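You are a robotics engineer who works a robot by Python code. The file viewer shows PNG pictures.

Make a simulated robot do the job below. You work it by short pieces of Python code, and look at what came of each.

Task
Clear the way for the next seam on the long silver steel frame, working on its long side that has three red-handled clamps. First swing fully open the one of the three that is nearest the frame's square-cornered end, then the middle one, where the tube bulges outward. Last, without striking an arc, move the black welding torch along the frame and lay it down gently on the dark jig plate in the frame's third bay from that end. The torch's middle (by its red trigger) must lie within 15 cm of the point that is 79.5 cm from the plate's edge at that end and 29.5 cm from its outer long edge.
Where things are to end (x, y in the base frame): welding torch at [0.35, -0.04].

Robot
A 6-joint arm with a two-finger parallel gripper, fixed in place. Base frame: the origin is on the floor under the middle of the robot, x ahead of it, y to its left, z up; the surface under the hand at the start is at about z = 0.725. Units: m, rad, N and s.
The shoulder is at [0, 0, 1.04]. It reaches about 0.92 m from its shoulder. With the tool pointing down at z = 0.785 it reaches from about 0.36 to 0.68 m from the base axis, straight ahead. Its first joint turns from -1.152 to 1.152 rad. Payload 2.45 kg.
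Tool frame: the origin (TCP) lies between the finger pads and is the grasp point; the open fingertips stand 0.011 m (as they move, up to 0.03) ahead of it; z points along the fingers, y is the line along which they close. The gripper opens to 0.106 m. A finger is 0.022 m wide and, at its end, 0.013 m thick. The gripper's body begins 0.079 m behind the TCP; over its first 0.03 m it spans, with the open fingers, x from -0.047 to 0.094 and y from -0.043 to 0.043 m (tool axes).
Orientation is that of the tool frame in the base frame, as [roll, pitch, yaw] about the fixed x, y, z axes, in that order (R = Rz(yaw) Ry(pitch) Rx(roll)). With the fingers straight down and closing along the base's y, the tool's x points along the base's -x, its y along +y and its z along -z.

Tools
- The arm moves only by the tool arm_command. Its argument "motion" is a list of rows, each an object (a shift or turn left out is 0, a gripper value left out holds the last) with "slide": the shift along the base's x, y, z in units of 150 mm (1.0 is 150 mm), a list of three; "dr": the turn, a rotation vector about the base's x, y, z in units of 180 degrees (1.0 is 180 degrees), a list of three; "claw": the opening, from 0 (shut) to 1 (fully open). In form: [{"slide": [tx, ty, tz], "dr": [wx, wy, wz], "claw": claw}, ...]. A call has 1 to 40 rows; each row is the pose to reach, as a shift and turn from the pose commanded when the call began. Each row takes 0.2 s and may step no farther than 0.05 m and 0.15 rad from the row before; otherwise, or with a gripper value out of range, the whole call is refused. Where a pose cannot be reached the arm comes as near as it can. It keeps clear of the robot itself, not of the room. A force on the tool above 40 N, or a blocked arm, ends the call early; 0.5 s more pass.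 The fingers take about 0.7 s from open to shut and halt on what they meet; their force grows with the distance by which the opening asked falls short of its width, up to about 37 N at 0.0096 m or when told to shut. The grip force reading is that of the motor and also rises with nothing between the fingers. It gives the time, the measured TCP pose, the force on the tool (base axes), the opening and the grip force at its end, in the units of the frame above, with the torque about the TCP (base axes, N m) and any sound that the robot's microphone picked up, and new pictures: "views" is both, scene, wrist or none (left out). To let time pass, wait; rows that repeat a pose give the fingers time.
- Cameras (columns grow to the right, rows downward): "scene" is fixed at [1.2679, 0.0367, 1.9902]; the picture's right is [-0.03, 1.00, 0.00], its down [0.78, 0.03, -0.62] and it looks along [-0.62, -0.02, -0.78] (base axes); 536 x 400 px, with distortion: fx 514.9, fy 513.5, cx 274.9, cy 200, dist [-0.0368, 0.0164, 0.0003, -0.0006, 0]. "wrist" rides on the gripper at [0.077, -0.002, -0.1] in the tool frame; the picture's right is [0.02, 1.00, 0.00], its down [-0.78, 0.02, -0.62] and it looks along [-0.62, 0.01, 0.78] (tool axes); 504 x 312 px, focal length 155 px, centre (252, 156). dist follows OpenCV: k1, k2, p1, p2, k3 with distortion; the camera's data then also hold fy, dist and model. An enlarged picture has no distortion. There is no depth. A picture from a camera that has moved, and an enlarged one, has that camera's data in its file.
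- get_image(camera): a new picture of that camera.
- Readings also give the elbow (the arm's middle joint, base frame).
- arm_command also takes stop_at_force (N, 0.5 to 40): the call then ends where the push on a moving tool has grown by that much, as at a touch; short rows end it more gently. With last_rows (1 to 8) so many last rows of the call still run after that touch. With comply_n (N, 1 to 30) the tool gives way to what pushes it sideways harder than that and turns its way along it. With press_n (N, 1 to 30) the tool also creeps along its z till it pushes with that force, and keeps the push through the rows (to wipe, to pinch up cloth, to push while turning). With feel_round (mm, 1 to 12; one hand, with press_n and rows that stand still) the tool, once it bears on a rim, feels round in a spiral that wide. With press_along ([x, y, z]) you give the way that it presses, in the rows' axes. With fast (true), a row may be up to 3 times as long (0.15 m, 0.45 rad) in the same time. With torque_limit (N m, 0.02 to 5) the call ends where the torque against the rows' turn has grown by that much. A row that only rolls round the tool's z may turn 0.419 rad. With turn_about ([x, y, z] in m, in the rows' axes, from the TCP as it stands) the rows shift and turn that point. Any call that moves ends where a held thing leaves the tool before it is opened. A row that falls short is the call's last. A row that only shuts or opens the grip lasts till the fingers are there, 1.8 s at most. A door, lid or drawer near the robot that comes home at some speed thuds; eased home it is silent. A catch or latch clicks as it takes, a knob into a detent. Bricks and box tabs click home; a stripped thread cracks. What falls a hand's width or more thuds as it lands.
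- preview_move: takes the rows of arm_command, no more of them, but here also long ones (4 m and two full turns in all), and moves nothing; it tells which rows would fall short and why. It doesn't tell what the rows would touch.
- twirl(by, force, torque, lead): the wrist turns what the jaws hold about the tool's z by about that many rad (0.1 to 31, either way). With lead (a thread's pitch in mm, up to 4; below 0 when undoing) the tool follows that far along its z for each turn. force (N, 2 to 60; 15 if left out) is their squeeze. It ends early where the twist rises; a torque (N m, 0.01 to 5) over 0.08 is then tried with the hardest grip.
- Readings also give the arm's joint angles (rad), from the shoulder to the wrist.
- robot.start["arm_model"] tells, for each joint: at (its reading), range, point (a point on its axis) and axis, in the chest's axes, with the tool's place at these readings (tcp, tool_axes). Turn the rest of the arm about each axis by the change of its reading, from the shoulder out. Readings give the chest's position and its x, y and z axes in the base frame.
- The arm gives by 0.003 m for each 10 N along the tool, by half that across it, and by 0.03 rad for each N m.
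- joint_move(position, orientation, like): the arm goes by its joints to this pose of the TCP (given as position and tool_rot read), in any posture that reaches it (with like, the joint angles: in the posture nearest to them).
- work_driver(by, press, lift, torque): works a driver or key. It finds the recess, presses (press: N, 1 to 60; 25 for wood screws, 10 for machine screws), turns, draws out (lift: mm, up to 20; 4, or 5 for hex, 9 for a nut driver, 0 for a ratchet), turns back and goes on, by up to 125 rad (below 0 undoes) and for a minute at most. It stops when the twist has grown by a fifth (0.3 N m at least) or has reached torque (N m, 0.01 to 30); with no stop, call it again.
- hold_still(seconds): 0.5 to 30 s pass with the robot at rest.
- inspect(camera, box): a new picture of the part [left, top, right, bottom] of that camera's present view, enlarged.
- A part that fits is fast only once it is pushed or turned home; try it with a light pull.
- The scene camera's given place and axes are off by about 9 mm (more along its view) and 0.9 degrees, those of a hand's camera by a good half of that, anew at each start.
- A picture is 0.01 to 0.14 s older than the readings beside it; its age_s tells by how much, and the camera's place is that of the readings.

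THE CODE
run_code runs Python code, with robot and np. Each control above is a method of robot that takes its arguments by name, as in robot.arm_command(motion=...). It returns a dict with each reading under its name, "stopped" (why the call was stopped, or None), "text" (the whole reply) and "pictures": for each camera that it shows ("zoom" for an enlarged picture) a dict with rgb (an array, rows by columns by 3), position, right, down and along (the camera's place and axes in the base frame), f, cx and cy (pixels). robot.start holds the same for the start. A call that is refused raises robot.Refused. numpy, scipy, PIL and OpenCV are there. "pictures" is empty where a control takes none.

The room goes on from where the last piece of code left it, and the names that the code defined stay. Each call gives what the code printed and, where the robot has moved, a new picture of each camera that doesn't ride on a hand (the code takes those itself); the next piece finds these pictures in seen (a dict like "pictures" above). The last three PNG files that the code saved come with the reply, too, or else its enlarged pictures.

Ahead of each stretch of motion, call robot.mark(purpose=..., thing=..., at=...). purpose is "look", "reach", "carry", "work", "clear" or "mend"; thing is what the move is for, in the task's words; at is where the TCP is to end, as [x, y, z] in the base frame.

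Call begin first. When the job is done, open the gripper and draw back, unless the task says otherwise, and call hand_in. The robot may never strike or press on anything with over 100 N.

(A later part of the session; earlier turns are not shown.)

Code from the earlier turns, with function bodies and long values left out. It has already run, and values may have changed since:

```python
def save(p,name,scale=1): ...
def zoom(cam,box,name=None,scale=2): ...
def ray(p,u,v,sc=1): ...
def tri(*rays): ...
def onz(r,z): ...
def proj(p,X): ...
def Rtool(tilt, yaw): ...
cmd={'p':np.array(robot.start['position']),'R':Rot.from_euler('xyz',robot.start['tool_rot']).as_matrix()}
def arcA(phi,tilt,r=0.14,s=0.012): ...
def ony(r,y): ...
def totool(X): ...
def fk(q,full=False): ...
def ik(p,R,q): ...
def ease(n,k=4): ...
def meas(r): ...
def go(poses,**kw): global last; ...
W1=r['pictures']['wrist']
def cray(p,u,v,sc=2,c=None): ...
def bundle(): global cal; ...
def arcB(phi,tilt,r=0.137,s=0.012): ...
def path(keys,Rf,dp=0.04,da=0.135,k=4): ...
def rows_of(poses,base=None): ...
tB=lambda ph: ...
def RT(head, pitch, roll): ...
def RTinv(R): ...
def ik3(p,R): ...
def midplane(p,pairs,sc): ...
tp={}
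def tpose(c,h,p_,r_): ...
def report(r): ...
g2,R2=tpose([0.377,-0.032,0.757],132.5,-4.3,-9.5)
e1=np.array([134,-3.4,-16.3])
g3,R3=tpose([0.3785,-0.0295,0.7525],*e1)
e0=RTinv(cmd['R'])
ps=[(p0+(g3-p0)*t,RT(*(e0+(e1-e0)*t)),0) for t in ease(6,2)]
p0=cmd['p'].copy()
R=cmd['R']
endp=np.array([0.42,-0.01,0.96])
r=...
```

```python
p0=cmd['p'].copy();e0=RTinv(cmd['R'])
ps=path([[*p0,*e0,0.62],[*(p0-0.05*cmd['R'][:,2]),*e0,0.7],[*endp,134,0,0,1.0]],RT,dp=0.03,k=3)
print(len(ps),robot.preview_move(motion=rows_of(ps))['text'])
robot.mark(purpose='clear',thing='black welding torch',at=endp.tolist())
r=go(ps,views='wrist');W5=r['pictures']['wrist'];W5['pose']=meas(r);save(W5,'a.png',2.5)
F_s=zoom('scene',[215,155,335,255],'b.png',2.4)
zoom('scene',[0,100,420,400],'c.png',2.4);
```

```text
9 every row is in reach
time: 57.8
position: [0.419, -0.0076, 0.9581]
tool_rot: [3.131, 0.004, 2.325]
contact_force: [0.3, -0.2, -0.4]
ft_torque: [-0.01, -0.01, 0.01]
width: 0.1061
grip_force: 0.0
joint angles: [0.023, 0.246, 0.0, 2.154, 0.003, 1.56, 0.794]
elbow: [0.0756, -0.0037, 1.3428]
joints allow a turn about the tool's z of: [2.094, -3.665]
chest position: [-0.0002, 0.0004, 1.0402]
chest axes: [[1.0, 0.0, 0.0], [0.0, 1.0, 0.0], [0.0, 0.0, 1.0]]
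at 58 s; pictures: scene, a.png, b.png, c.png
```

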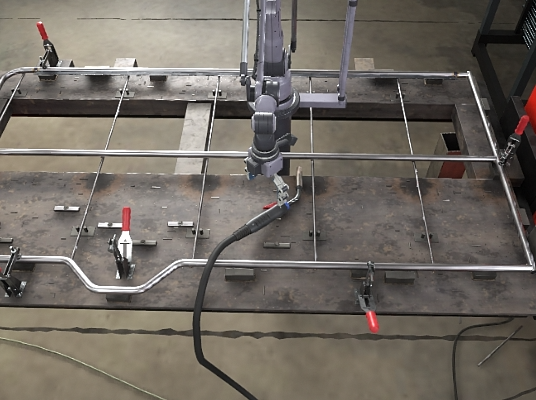

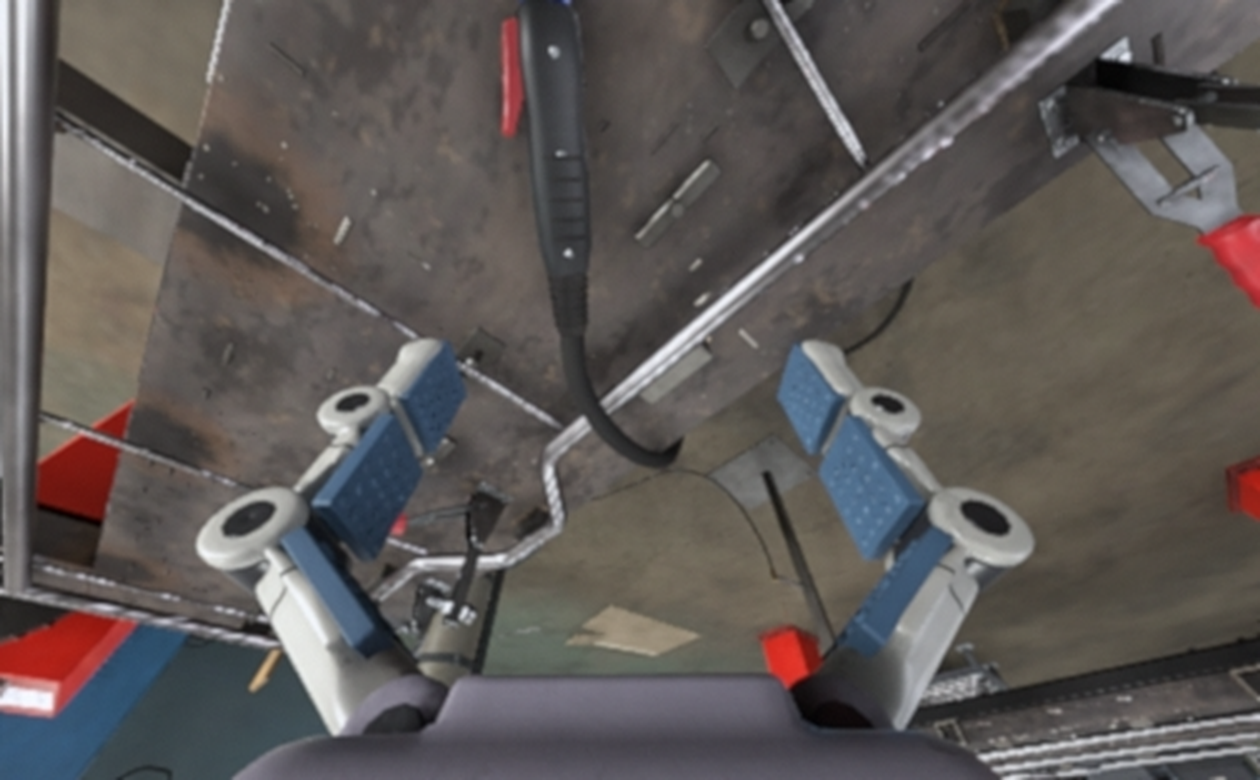

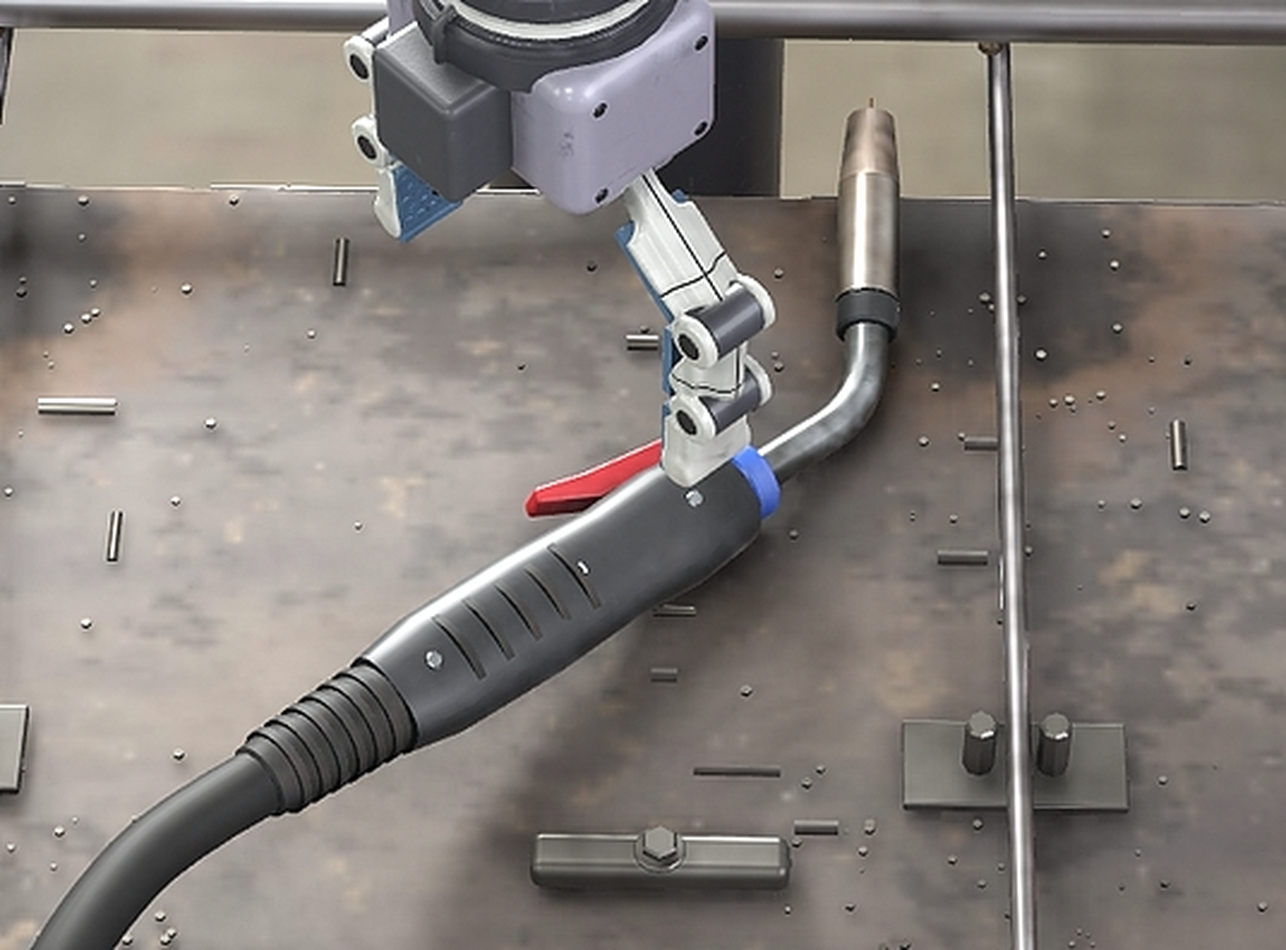

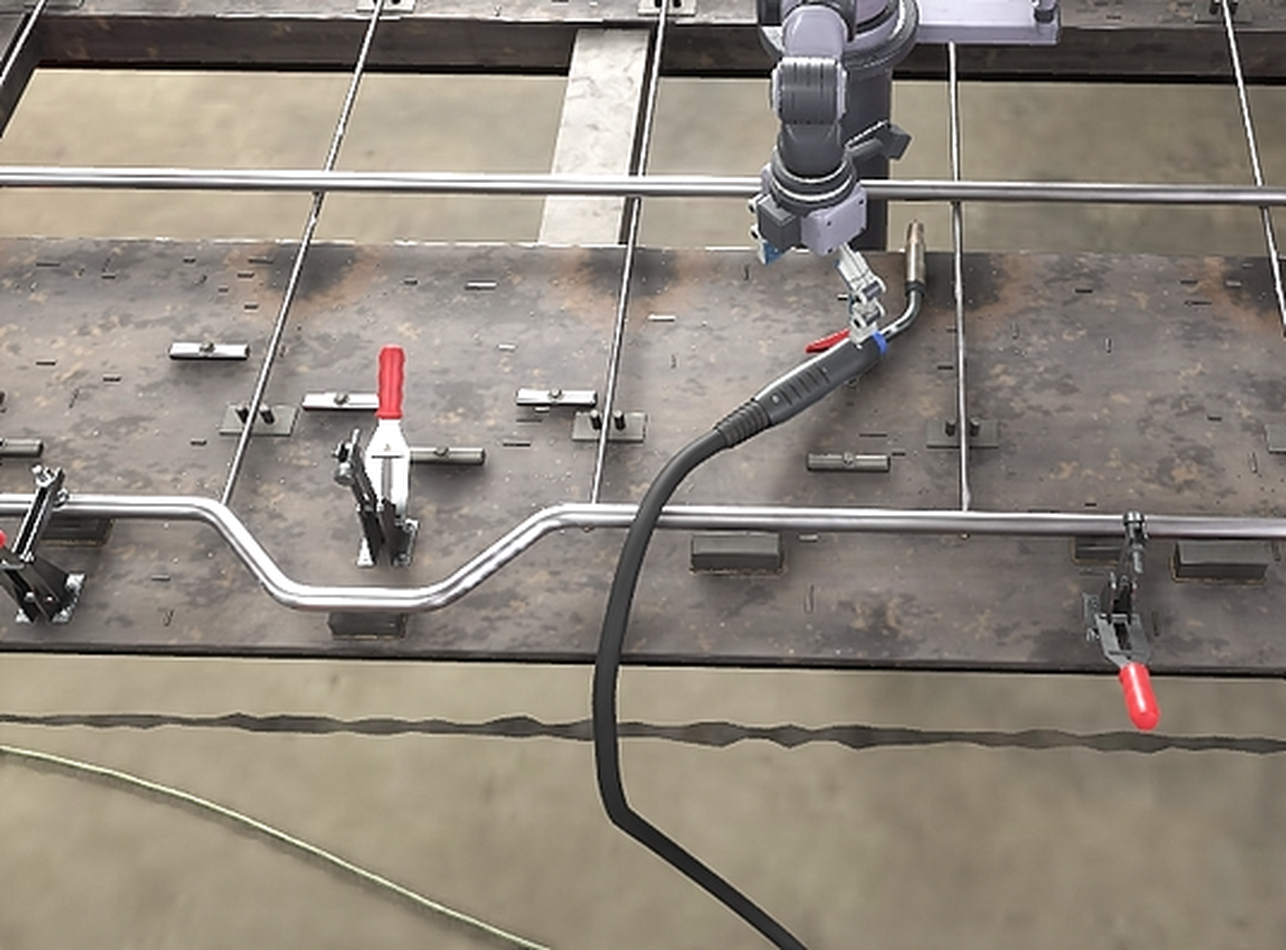

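```python
S=[]
for nm,a,b in [('front',(553,51),(695,497)),('mid',(561,153),(583,568)),('rear',(568,253),(433,659)),('trigger end',(508,135),(531,503))]:
    X,e=tri(cray(W5,*a,2.5),cray(F_s,*b,2.4));S.append(X);print(nm,X,e,np.linalg.norm(X[:2]-[0.35,-0.04]))
m=(S[0]+S[1])/2;print(m,np.linalg.norm(m[:2]-[0.35,-0.04]))
c=onz(cray(W1,13,211,2),0.727);print('plate corner',c,'target',c[:2]-[0.295,0.795])
```

```text
front [0.3302 0.0283 0.7608] [0.0002, 0.0002] 0.07106322093838663
mid [ 0.3641 -0.0065  0.7682] [0.0006, 0.0006] 0.036337807096592595
rear [ 0.4053 -0.0507  0.7758] [0.0004, 0.0004] 0.05633427340644485
trigger end [ 0.334  -0.0236  0.7612] [0.0001, 0.0001] 0.02296134173367636
[0.3472 0.0109 0.7645] 0.05093872419106503
plate corner [0.6472 0.7685 0.727 ] target [ 0.3522 -0.0265]
at 58 s; pictures: none, as the robot has not moved
```

Request:
hand_in()

```text
Handed in.
```

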